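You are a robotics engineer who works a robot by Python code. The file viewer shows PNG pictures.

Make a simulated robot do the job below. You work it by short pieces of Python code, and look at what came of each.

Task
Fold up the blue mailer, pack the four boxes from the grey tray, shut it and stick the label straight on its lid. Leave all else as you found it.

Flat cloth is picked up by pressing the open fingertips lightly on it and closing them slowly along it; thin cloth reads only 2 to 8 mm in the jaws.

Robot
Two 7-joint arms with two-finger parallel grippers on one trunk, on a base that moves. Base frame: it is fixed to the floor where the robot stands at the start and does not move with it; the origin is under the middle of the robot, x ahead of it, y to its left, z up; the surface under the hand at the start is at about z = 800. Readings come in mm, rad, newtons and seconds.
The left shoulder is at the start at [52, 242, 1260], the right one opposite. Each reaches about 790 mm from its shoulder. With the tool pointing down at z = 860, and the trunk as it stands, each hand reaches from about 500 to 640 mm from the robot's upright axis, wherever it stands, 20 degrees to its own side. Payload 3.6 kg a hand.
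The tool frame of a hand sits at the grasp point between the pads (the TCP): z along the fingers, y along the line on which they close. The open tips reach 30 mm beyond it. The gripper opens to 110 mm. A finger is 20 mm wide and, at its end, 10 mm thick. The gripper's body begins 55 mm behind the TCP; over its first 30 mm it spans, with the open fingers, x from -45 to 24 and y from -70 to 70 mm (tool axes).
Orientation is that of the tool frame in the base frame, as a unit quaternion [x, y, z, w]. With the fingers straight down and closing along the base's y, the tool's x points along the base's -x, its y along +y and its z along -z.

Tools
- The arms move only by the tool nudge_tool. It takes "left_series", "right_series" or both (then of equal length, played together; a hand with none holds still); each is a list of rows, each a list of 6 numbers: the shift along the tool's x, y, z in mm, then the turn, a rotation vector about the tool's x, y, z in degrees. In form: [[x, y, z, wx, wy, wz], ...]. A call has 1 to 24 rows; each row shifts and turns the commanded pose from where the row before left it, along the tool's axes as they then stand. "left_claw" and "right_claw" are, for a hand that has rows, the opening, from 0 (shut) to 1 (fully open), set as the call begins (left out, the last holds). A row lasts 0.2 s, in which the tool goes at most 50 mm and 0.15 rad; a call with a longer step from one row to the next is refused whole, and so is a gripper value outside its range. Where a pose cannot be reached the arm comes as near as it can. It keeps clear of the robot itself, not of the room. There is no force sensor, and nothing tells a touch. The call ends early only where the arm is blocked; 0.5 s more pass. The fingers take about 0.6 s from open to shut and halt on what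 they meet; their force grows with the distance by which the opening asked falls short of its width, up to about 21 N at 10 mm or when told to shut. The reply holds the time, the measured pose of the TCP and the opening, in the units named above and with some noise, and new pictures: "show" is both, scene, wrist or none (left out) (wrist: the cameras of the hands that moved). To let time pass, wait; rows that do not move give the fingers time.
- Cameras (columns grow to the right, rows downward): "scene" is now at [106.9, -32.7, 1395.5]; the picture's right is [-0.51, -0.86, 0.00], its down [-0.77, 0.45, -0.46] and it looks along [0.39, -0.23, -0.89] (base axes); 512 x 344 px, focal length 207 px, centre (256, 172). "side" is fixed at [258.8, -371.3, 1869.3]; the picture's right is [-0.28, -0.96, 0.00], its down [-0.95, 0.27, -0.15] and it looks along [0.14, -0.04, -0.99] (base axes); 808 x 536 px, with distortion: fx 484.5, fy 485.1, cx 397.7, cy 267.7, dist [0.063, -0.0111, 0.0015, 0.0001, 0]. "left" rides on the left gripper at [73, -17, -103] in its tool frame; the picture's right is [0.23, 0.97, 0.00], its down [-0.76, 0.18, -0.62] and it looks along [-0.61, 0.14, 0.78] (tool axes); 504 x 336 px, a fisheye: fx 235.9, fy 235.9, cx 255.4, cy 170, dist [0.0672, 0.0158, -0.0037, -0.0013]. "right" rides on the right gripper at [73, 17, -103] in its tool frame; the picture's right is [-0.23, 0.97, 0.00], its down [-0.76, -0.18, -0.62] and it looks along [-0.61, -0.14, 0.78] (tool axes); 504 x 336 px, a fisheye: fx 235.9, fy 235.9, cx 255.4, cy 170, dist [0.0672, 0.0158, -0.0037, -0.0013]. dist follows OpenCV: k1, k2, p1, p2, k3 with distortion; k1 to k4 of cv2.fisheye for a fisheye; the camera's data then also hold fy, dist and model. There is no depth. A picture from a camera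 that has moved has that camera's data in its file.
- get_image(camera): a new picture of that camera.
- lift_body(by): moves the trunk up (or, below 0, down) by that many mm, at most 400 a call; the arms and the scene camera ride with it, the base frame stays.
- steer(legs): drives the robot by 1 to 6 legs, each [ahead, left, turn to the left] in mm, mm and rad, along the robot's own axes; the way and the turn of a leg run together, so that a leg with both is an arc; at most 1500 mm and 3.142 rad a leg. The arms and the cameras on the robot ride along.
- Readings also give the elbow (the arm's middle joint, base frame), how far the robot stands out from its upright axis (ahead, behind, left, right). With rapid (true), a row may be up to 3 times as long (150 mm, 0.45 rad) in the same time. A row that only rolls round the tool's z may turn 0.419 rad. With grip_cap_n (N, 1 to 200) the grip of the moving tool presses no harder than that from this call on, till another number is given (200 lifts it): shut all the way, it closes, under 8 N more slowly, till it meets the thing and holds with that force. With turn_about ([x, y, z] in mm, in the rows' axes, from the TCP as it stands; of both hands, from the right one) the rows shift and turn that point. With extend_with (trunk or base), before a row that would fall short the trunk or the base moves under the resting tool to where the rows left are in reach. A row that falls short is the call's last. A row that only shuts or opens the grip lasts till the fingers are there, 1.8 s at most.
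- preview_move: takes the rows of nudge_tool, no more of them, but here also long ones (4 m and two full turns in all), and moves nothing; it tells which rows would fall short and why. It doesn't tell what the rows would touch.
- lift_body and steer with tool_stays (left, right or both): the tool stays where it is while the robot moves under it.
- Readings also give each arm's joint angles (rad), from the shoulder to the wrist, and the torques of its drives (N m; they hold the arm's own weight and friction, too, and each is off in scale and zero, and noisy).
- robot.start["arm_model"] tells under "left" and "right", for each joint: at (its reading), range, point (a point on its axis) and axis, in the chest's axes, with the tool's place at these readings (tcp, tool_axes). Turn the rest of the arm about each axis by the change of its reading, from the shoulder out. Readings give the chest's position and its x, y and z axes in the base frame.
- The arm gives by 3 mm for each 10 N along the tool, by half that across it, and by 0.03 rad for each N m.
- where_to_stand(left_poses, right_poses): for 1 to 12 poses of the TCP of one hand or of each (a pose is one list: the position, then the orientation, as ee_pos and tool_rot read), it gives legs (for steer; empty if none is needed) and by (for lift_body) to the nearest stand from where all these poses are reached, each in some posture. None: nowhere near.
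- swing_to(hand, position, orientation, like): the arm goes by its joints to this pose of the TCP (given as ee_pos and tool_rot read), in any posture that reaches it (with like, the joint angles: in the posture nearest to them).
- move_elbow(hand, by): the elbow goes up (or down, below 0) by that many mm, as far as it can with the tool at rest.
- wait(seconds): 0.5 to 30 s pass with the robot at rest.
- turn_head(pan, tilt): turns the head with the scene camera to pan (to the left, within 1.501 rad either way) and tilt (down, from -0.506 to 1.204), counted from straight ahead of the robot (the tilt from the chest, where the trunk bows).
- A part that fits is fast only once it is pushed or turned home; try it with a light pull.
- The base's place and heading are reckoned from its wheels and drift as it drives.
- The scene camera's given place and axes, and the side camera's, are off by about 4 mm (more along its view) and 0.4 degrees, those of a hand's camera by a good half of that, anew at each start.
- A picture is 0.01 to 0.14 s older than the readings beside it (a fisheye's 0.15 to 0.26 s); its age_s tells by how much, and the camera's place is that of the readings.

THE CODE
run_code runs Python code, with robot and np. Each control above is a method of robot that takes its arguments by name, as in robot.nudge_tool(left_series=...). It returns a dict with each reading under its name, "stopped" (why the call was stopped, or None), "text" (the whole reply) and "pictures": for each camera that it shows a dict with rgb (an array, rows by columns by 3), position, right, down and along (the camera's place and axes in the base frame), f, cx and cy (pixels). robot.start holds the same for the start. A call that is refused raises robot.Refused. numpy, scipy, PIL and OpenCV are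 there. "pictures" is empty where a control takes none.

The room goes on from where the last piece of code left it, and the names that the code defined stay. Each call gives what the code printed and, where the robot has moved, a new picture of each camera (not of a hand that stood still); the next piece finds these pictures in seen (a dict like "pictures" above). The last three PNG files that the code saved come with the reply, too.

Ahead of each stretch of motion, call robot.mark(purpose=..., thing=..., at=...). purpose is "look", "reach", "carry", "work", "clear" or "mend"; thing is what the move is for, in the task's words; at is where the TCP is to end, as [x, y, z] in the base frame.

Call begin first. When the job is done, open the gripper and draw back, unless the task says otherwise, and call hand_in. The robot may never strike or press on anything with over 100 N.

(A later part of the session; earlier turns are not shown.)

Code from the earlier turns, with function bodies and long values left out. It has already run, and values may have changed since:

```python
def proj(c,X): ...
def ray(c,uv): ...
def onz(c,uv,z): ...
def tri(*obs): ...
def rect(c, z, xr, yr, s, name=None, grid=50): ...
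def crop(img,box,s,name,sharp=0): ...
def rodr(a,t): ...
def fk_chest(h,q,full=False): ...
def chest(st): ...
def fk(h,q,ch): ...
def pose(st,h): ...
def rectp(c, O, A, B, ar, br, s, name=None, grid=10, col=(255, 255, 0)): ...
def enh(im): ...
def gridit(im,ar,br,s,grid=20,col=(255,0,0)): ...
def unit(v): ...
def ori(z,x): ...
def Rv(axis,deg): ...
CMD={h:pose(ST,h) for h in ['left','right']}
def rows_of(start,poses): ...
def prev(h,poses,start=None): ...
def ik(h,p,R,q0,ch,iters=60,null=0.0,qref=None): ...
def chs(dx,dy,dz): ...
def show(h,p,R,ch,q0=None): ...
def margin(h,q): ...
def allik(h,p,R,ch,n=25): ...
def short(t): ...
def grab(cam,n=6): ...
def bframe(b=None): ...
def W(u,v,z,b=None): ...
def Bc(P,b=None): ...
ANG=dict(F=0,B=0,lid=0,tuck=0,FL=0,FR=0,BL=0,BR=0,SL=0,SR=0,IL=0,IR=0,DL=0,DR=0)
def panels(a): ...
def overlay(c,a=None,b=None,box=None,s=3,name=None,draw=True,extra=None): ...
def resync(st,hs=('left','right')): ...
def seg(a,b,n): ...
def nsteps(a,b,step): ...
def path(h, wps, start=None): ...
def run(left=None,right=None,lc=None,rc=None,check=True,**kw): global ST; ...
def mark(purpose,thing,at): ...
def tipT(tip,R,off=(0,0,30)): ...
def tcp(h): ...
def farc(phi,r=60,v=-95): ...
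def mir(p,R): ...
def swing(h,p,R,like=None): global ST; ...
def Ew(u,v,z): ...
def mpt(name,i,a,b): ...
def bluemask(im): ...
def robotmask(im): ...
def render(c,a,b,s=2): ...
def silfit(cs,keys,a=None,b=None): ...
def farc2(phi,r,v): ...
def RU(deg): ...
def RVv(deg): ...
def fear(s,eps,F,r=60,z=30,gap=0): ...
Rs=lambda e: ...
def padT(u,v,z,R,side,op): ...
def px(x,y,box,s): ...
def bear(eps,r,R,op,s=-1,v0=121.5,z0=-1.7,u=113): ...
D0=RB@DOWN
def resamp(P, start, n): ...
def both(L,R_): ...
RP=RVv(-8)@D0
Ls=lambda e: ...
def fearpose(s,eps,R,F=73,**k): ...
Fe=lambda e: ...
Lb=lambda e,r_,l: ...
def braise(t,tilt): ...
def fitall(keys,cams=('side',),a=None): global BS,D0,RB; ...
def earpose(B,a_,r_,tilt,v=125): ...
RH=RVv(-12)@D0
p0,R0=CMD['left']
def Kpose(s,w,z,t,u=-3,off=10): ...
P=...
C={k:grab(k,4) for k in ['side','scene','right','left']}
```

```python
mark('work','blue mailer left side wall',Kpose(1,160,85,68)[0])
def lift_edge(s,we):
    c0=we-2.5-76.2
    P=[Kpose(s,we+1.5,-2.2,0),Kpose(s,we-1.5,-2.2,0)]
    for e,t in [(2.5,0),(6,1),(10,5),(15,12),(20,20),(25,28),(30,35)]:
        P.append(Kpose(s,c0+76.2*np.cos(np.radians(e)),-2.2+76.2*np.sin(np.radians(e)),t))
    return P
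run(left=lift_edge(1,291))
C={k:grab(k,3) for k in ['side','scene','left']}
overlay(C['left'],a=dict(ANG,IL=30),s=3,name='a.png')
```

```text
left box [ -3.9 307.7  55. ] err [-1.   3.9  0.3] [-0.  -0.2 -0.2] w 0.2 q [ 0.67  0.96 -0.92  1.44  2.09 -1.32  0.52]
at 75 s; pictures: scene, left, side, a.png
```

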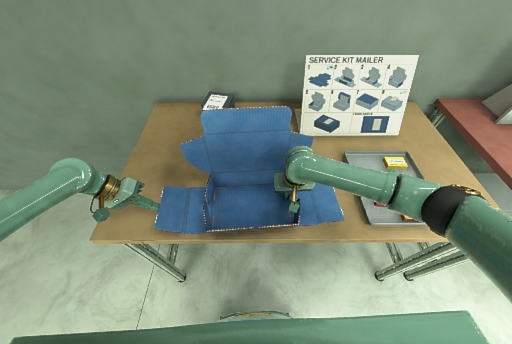

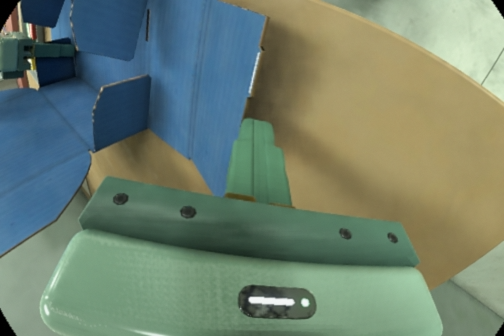

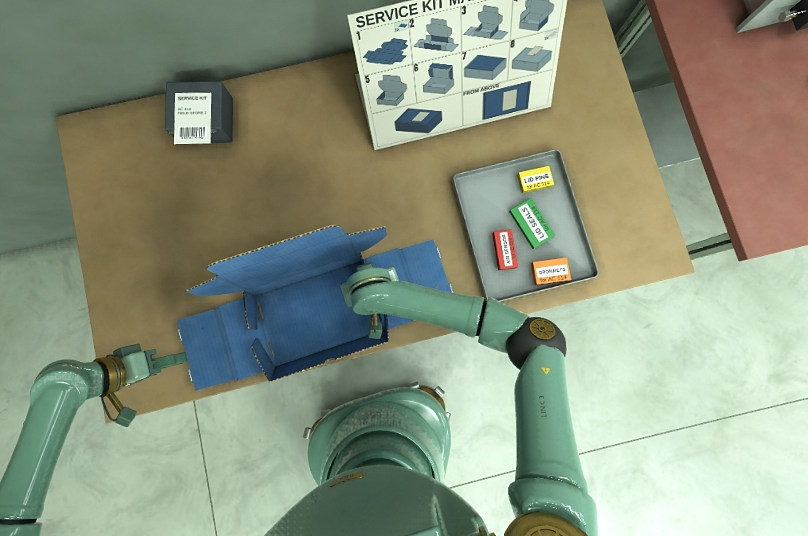

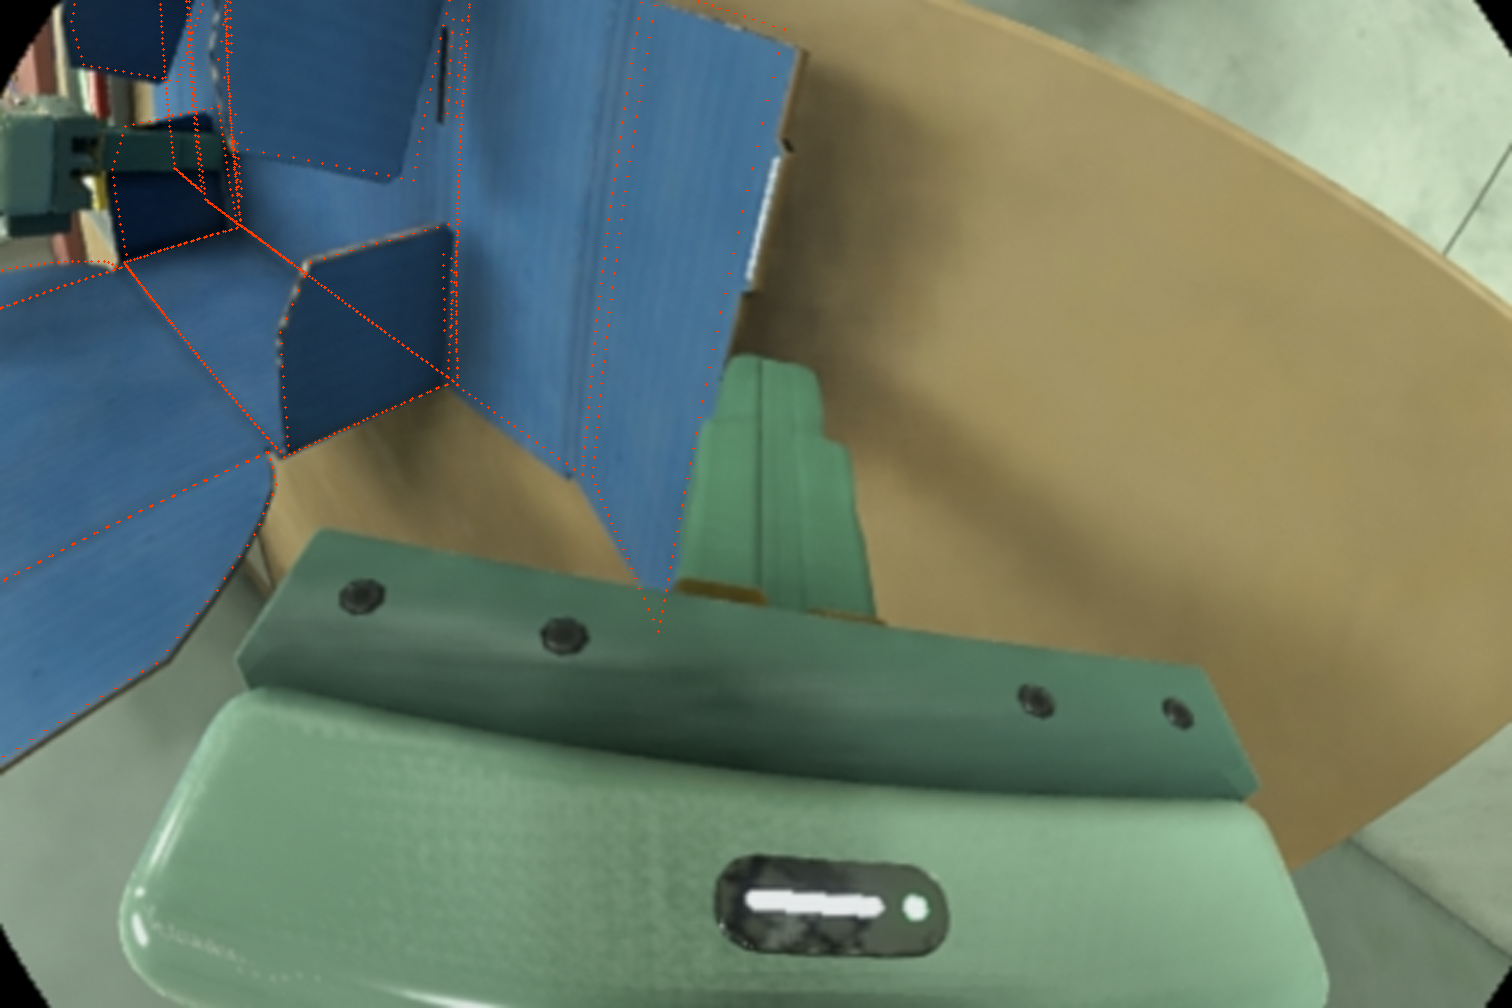

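```python
spec=[(274,37,41),(269,39,47),(261,43,53),(250,50,58),(238,57,60),(226,64,62),(213,71,64),(200,77,65)]
run(left=[Kpose(1,*x) for x in spec])
C={k:grab(k,3) for k in ['side','scene','left']}
ANG.update(SL=40,IL=28)
a,_=silfit([C['scene'],C['side']],['SL','IL'],b=BS); ANG.update(a)
overlay(C['left'],s=3,name='a.png')
overlay(C['scene'],box=(110,90,360,260),s=5,name='b.png',b=BS)
```

```text
left box [ -3.  232.8  80.8] err [-0.   1.4  0.2] [-0.1 -0.   0.2] w 0.2 q [ 0.55  0.8  -0.76  1.29  2.54 -1.39  0.24]
{'SL': 17.5, 'IL': 79.2} 4214
at 77 s; pictures: scene, left, side, a.png, b.png
```

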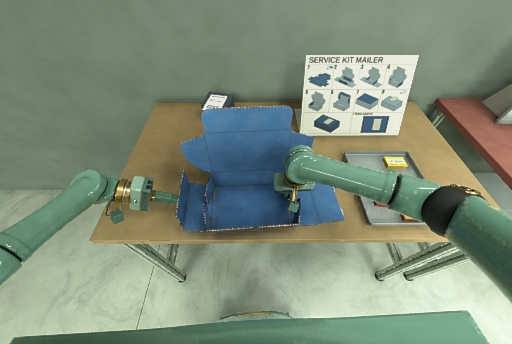

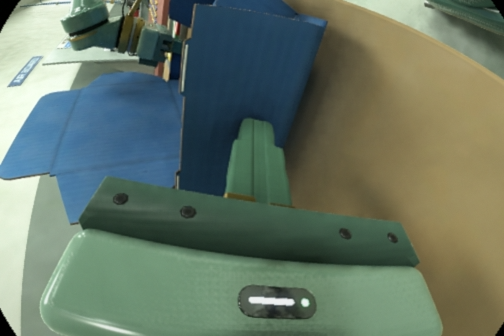

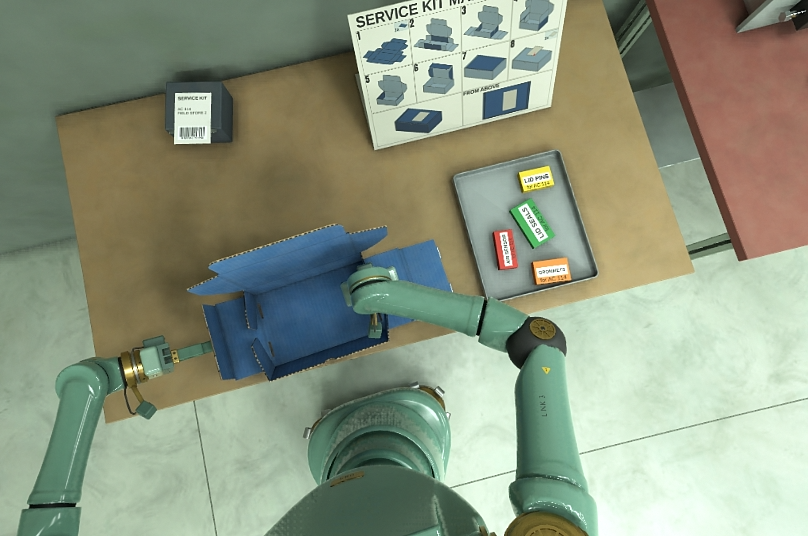

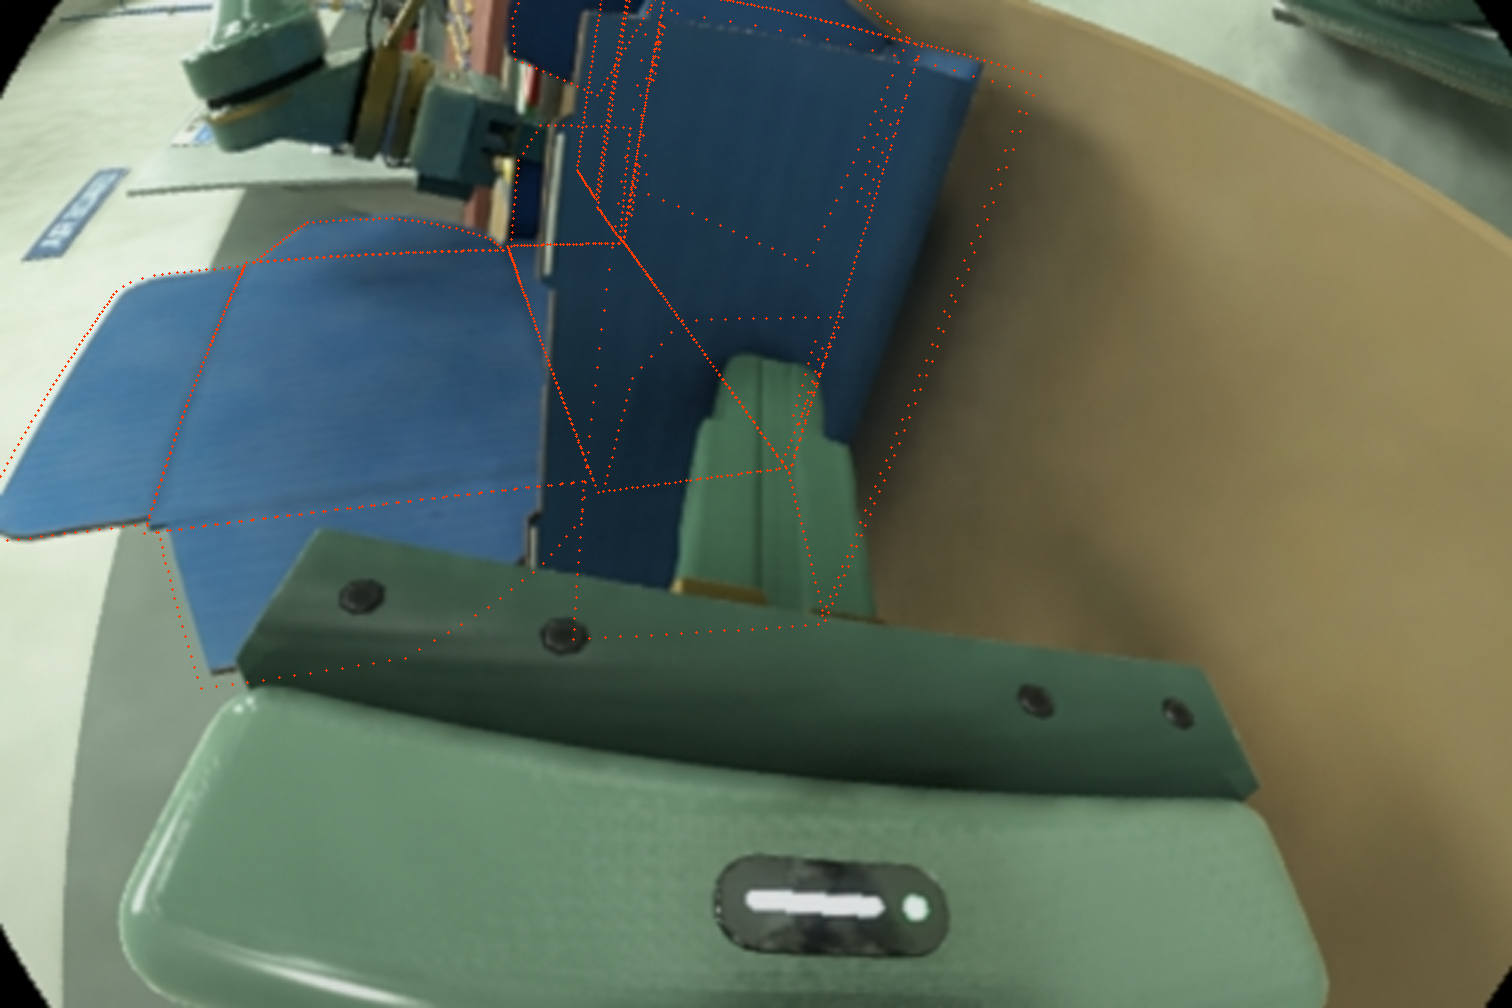

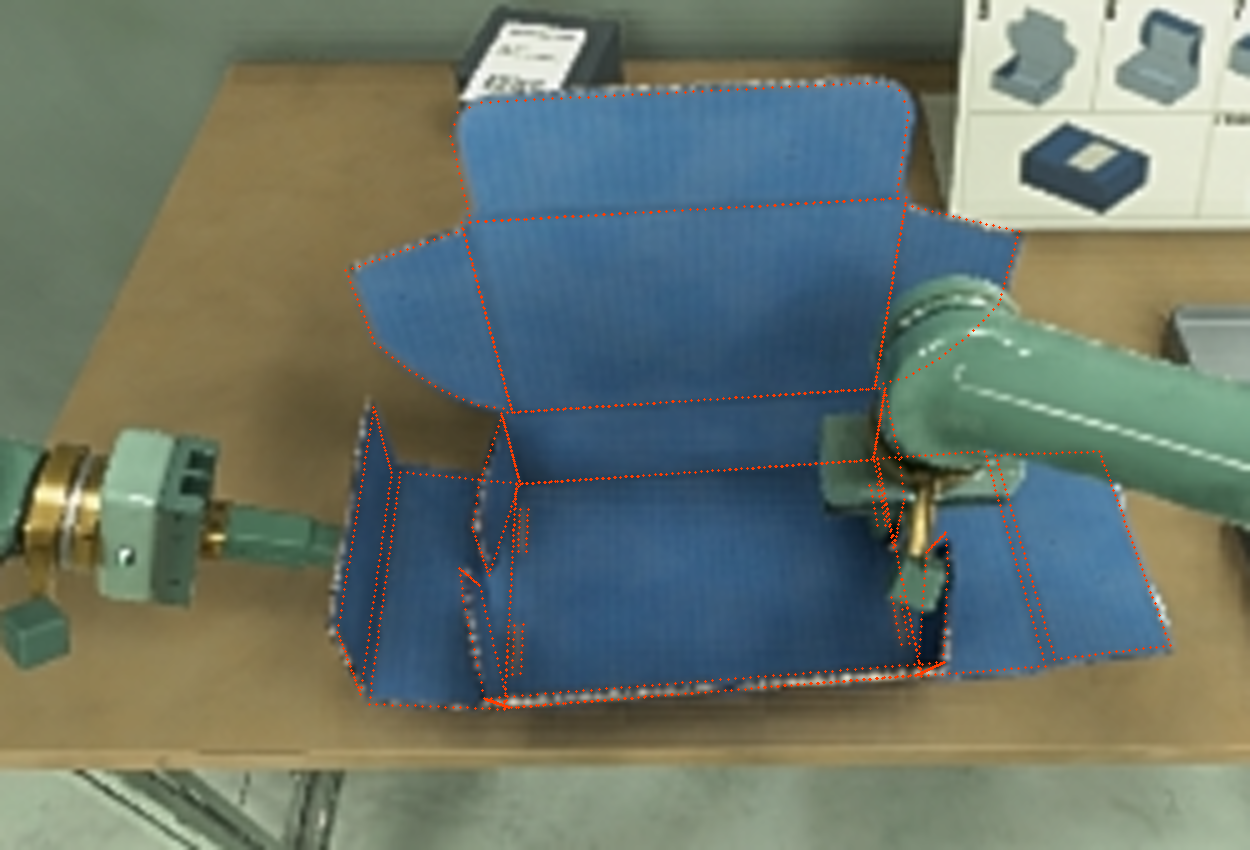

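```python
def onu(c,uv,u):
    d=ray(c,uv); o,R=bframe(); n=R[:,0]; t=(u-(c['position']-o)@n)/(d@n); return Bc(c['position']+d*t)
c=C['left']
print(onu(c,px(585,14,(0,0),3),-75).round(1),onu(c,px(983,62,(0,0),3),-82).round(1),onu(c,px(925,55,(0,0),3),-78).round(1))
crop(c['rgb'],(170,0,350,120),8,'a.png')
for sl,il in [(27,64)]:
    overlay(C['scene'],a=dict(ANG,SL=sl,IL=il),box=(150,150,240,245),s=10,name='b.png',b=BS)
    overlay(C['side'],a=dict(ANG,SL=sl,IL=il),box=(180,280,290,400),s=8,name='c.png',b=BS)
```

```text
[-75.  255.5 126.4] [-82.  152.6  -3.8] [-78.  252.4  90.7]
at 77 s; pictures: a.png, b.png, c.png
```

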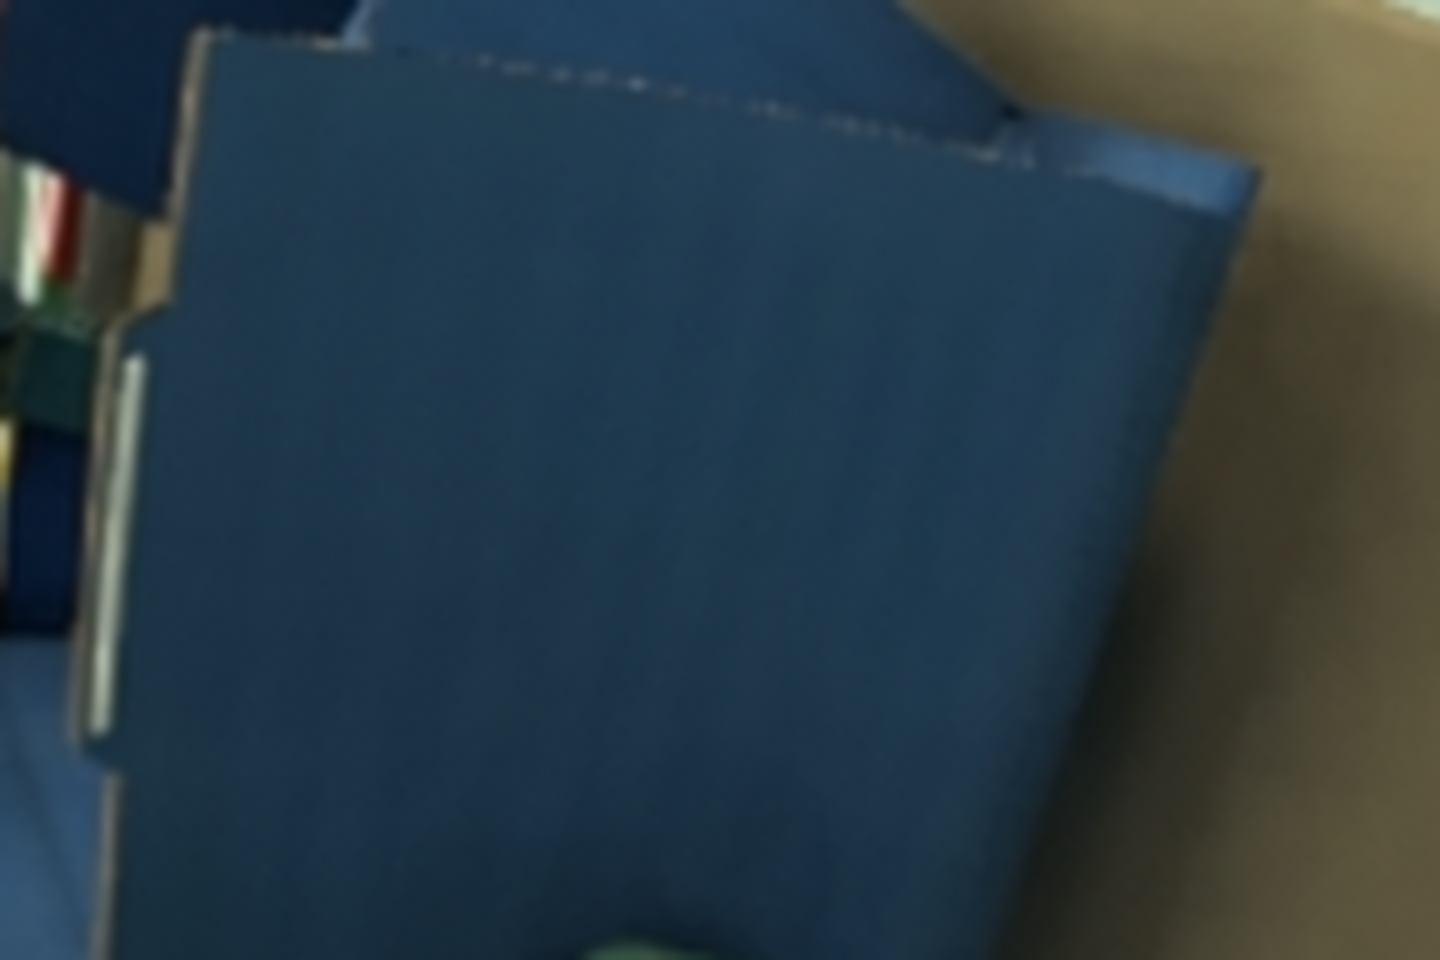

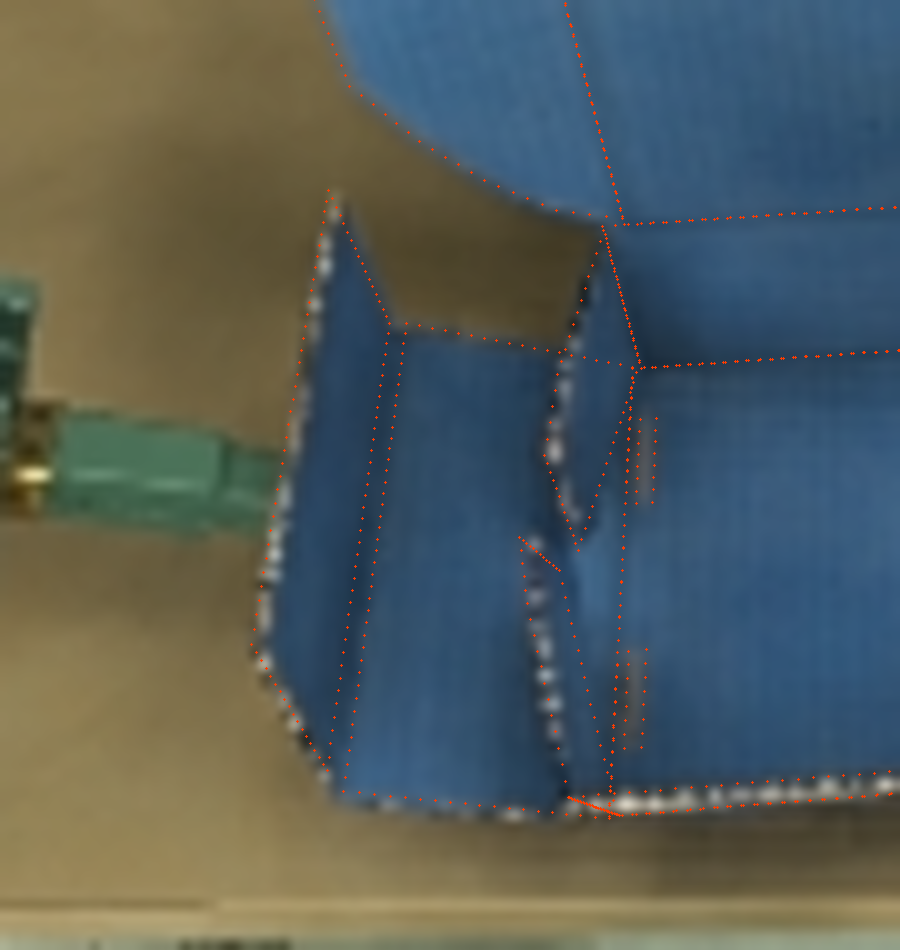

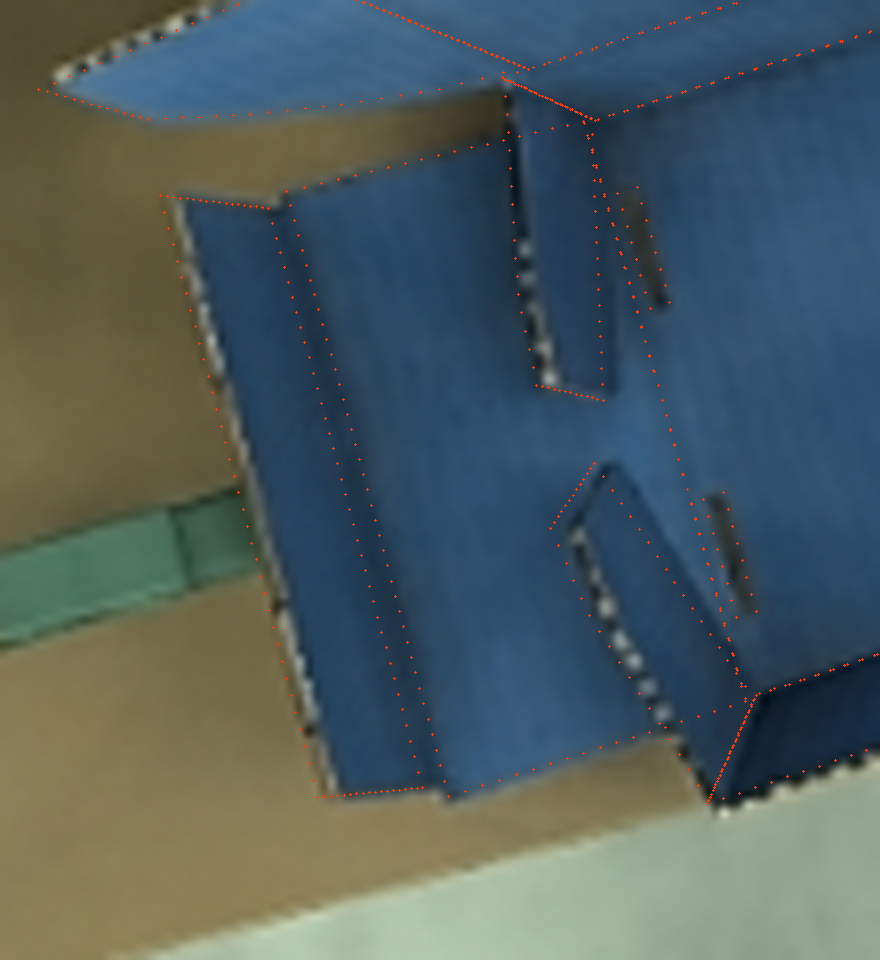

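```python
def Karc(s,ang,t,r=106): return Kpose(s,128+r*np.cos(np.radians(ang))-s*0.0,r*np.sin(np.radians(ang)),t)
run(left=[Karc(1,a_,65) for a_ in (52,58,64,70,75)])
C={k:grab(k,3) for k in ['side','scene','left','right']}
ANG.update(SL=54,IL=68,BL=84,FL=80)
overlay(C['scene'],box=(150,150,240,245),s=10,name='b.png',b=BS)
overlay(C['side'],box=(180,280,290,400),s=8,name='c.png',b=BS)
```

```text
left box [ -3.8 189.3 108.9] err [-0.9  2.4  2.9] [-0.1  0.1  0.3] w 0.2 q [ 0.57  0.8  -0.79  1.45  2.44 -1.26  0.36]
at 79 s; pictures: scene, left, side, b.png, c.png
```

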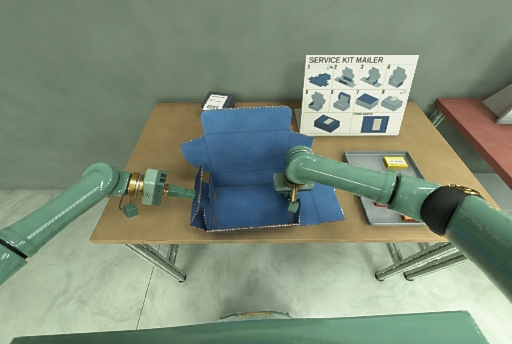

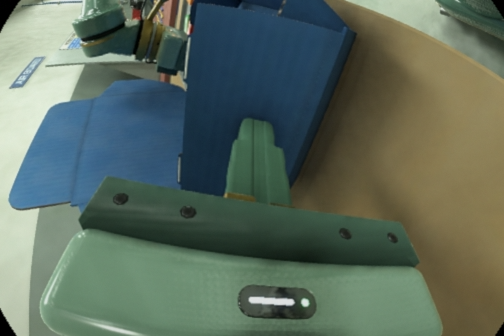

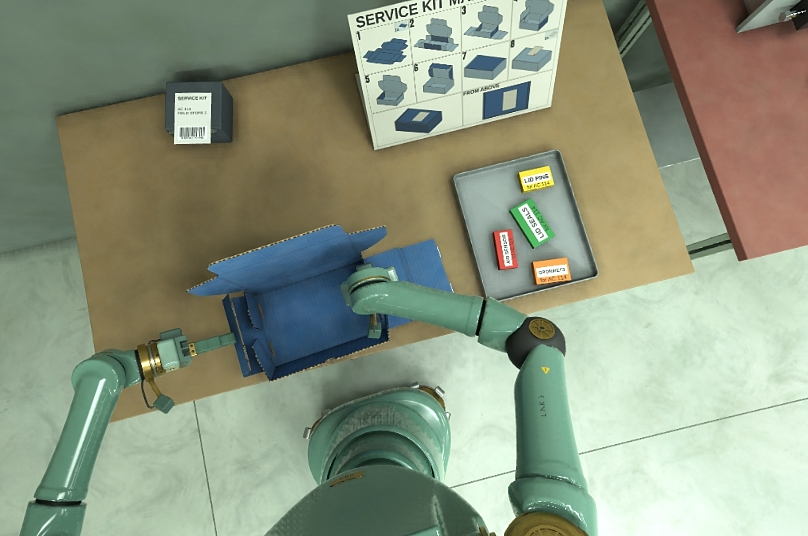

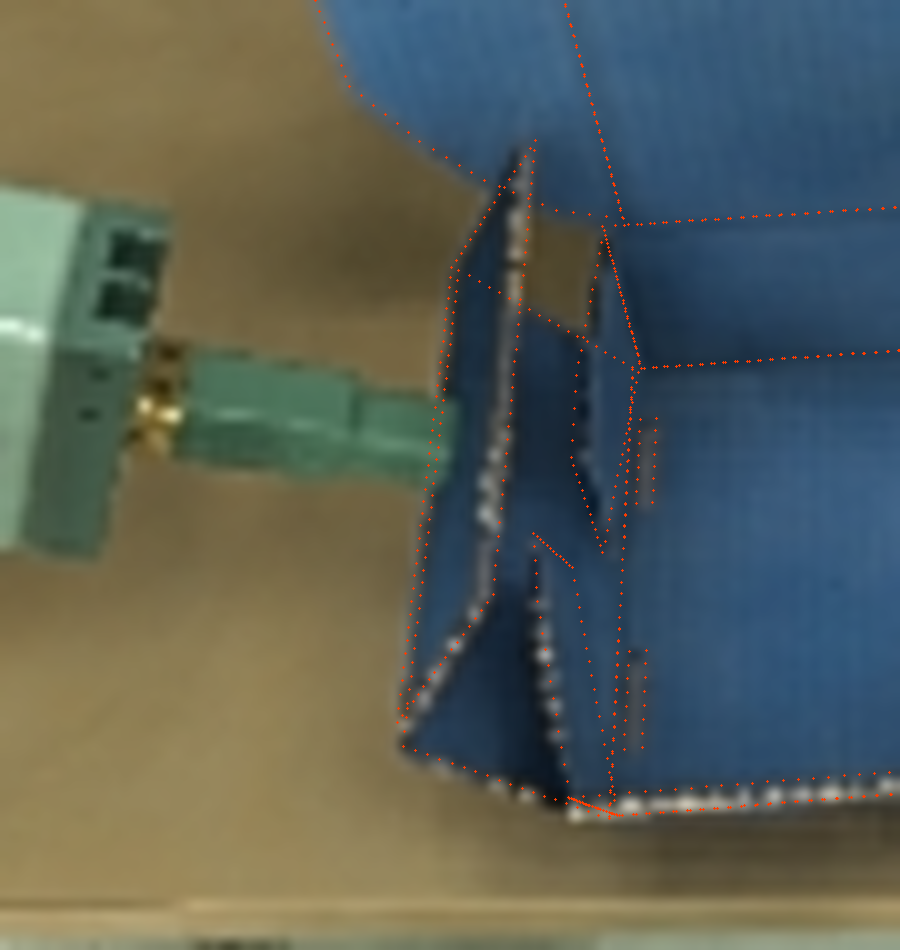

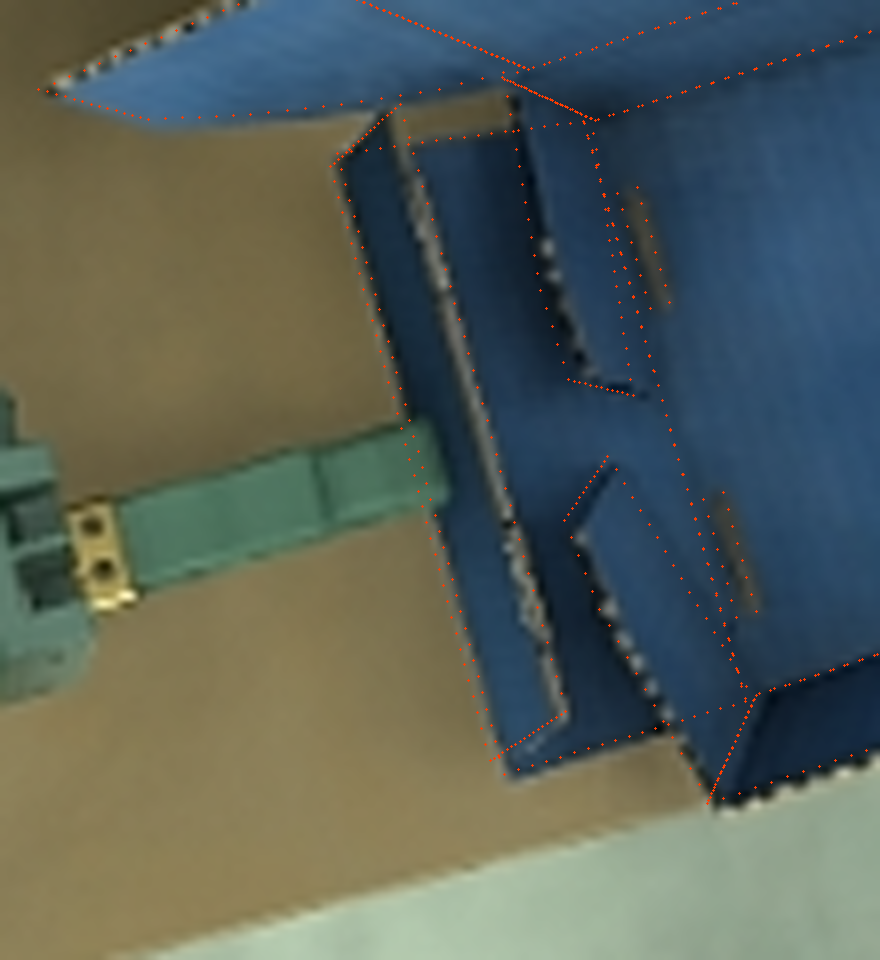

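```python
from scipy.optimize import brentq
def dr(a): return np.array([np.cos(np.radians(a)),np.sin(np.radians(a))])
def geo(t1,phi):
    H1=np.array([128.,0]); H2=H1+78*dr(t1); H3=H2+7*dr((t1+phi)/2); return H1,H2,H3
def wrap(s,t1,phi,op,rU=45,dw=1.5,u=-3,verbose=False):
    H1,H2,H3=geo(t1,phi); Up=H3+rU*dr(phi)+1.3*dr(phi-90)
    Lf=lambda r:H1+r*dr(t1)+1.3*dr(t1-90)
    r0=min(79.,(Up-H1)@dr(t1))
    rL=brentq(lambda r:np.linalg.norm(Up-Lf(r))-op,-40,r0); L_=Lf(rL); ch_=Up-L_
    t=180-np.degrees(np.arctan2(ch_[1],ch_[0]))%360; m=(Up+L_)/2
    if verbose: print(t1,phi,'U',Up.round(1),'rL',round(rL,1),'tilt',round(t,1))
    return Kpose(s,m[0]+dw,m[1],t,u=u,off=0)
spec=[(60,125),(66,130),(73,135),(80,141),(85,148),(88,156),(89,165)]
P=[wrap(1,a_,b_,58,verbose=True) for a_,b_ in spec]
run(left=P,lc=58/110)
C={k:grab(k,3) for k in ['side','scene','left','right']}
ANG.update(SL=89,IL=76,BL=90,FL=90,F=76)
overlay(C['scene'],box=(170,150,260,245),s=10,name='b.png',b=BS)
overlay(C['left'],s=3,name='a.png')
crop(C['right']['rgb'],(380,0,504,200),6,'c.png')
```

```text
60 125 U [141.9 112.2] rL 67.9 tilt 68.7
66 130 U [130.8 113.5] rL 68.1 tilt 63.3
73 135 U [118.2 114.1] rL 68.5 tilt 57.6
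80 141 U [104.9 112.7] rL 68.7 tilt 51.3
85 148 U [ 94.2 108.9] rL 68.3 tilt 45.0
88 156 U [ 86.4 103.4] rL 67.1 tilt 38.8
89 165 U [82.  96.5] rL 64.6 tilt 33.4
left box [ -1.9 132.5 113.9] err [0.8 8.3 8.4] [ 1.7 -0.4  0.4] w 58.3 q [ 0.92  0.74 -1.16  1.73  1.76 -1.3   1.18]
at 81 s; pictures: scene, left, side, b.png, a.png, c.png
```

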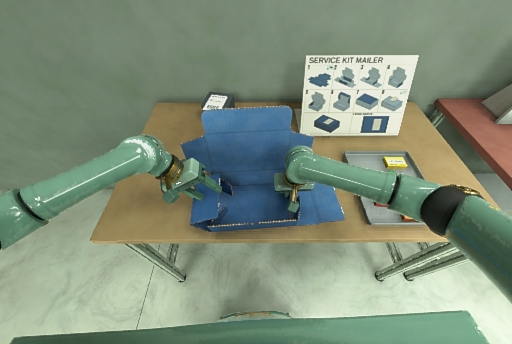

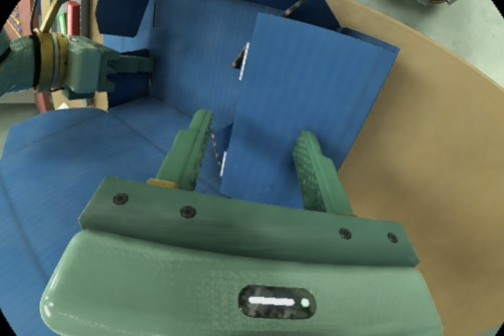

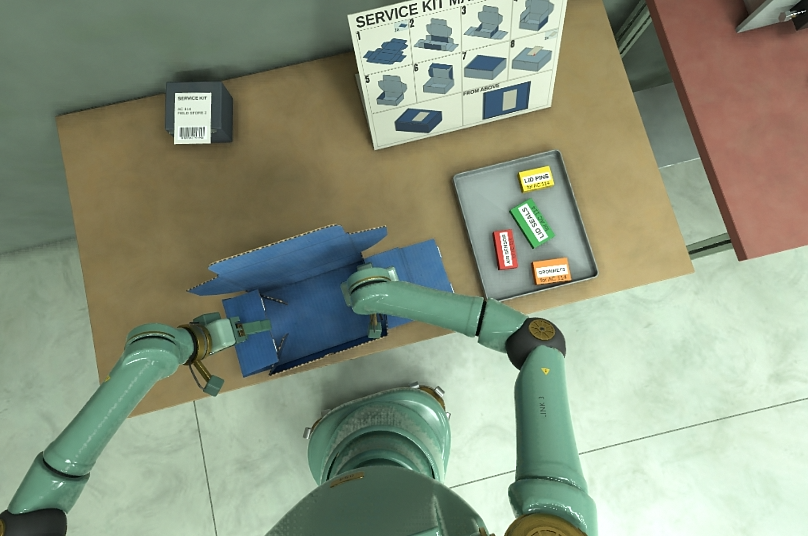

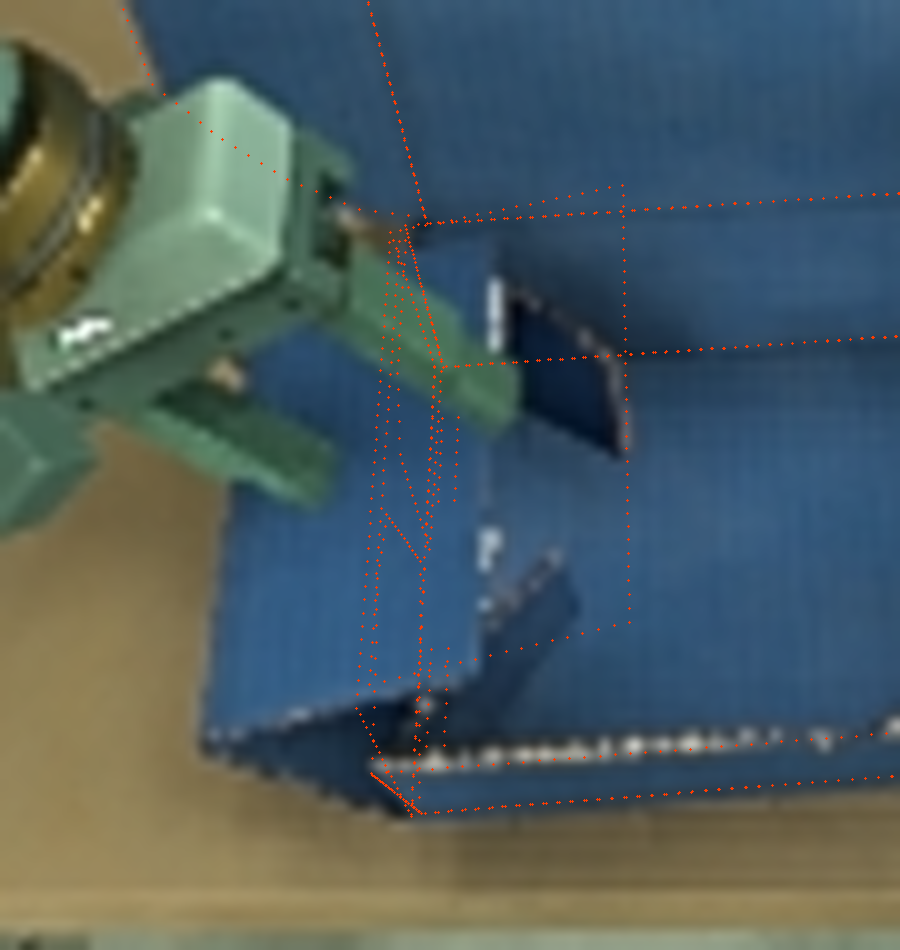

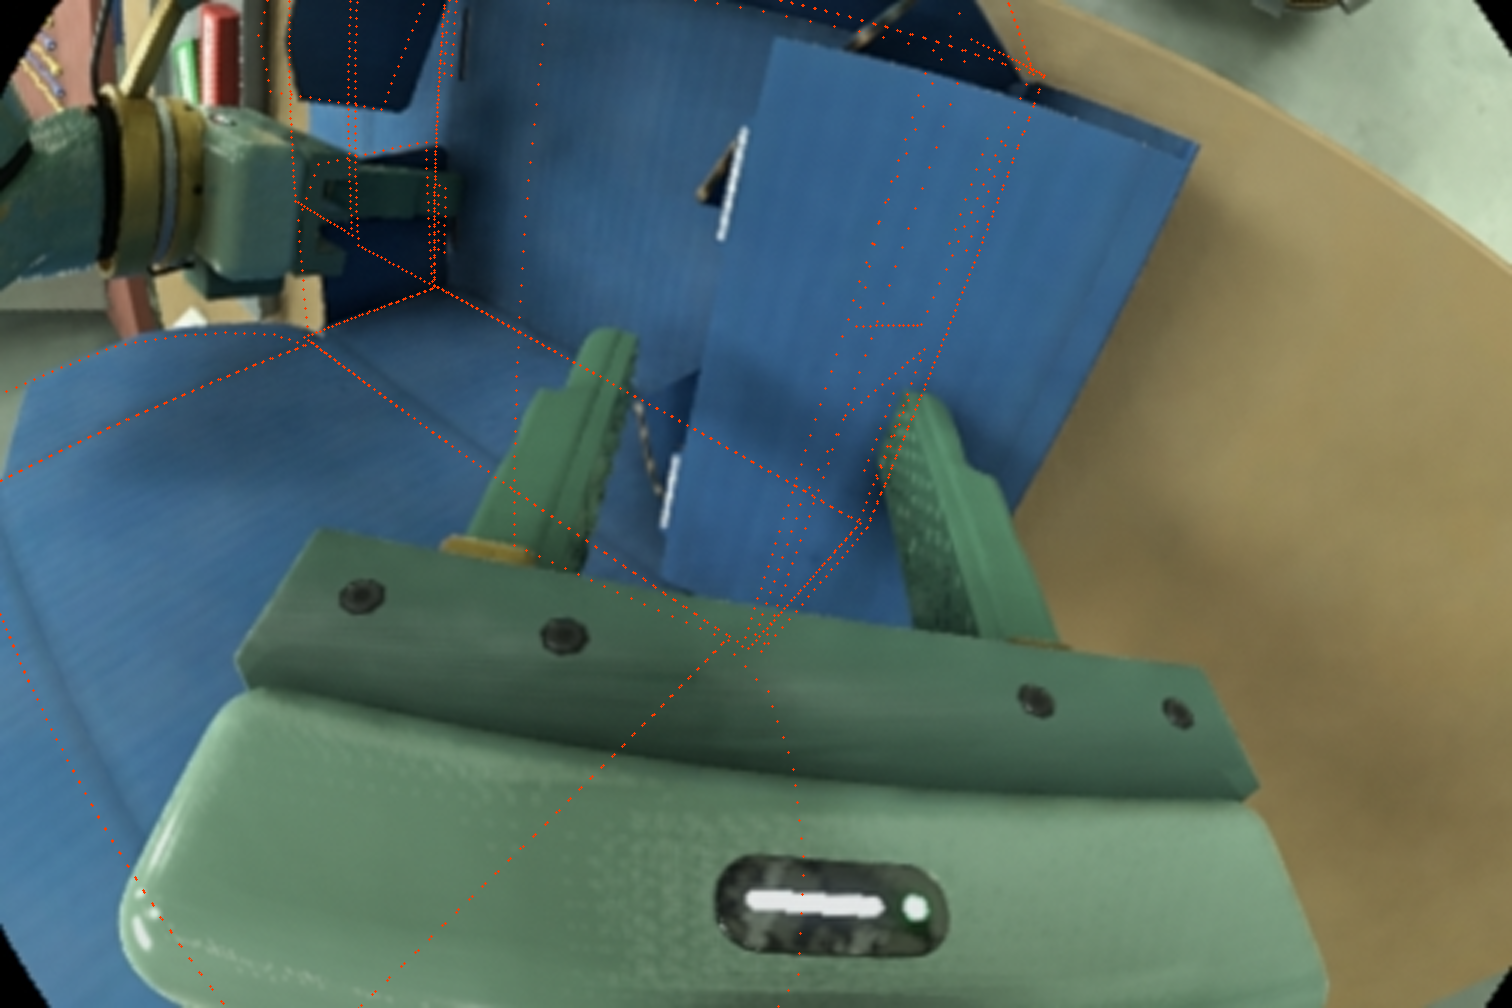

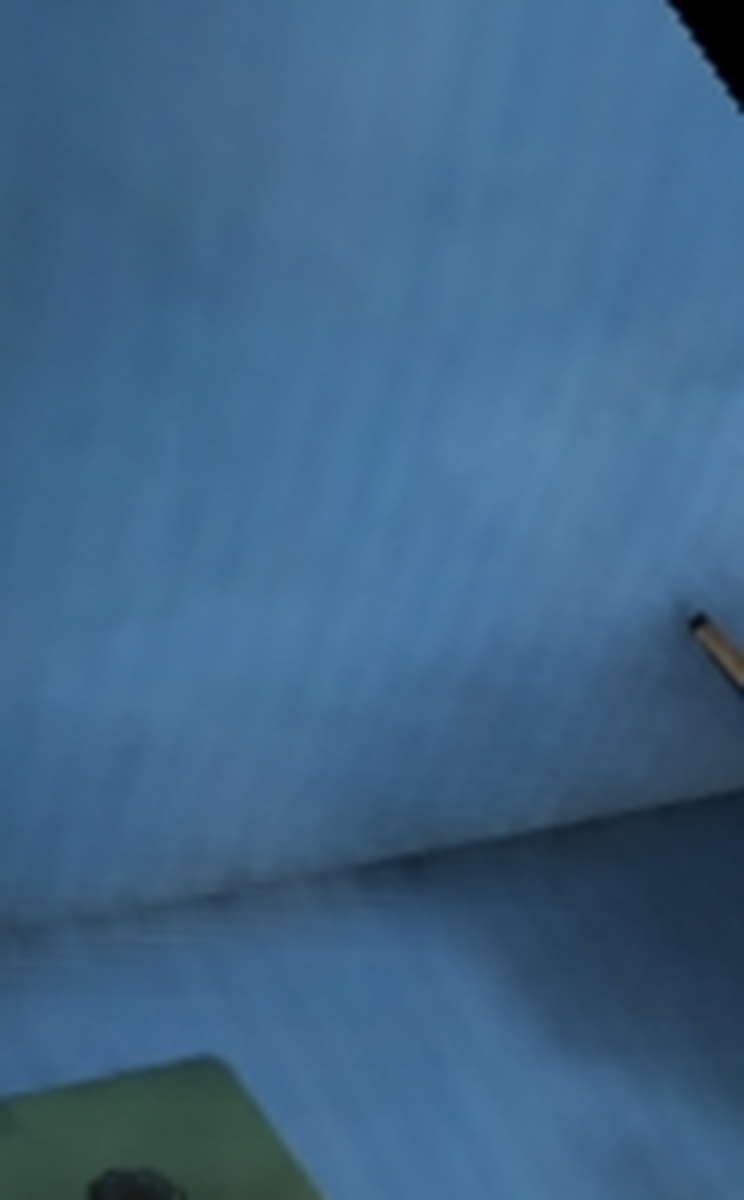

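```python
def Mpose(s,w,z,t,u=-3): return Kpose(s,w,z,t,u=u,off=0)
P=[Mpose(1,*x) for x in [(118,92,34),(128,103,38),(145,113,46),(170,116,54),(198,112,62),(222,98,69),(228,75,72),(226,58,72)]]
mark('mend','blue mailer left side wall',P[-1][0])
run(left=P)
C={k:grab(k,3) for k in ['side','scene','left','right']}
ANG.update(SL=27,IL=60,BL=80,FL=79,F=72)
fitall(['x','y','th','B','SL','IL'],cams=('side','scene'))
overlay(C['scene'],box=(150,150,240,245),s=10,name='b.png',b=BS)
overlay(C['side'],box=(180,280,290,400),s=8,name='c.png',b=BS)
overlay(C['left'],s=3,name='a.png')
```

```text
left box [ -4.2 256.   68.7] err [-1.2  1.5  1.4] [-0.2  0.1 -0. ] w 57.7 q [ 0.5   0.7  -0.6   1.08  2.66 -1.64  0.2 ]
{'x': 370.2, 'y': -226.8, 'th': 2.3, 'B': 87.4, 'SL': 18.8, 'IL': 70.6} 4480
{'x': 370.2, 'y': -226.9, 'th': 2.3, 'B': 87.4, 'SL': 18.8, 'IL': 70.8} 4476
at 83 s; pictures: scene, left, side, b.png, c.png, a.png
```

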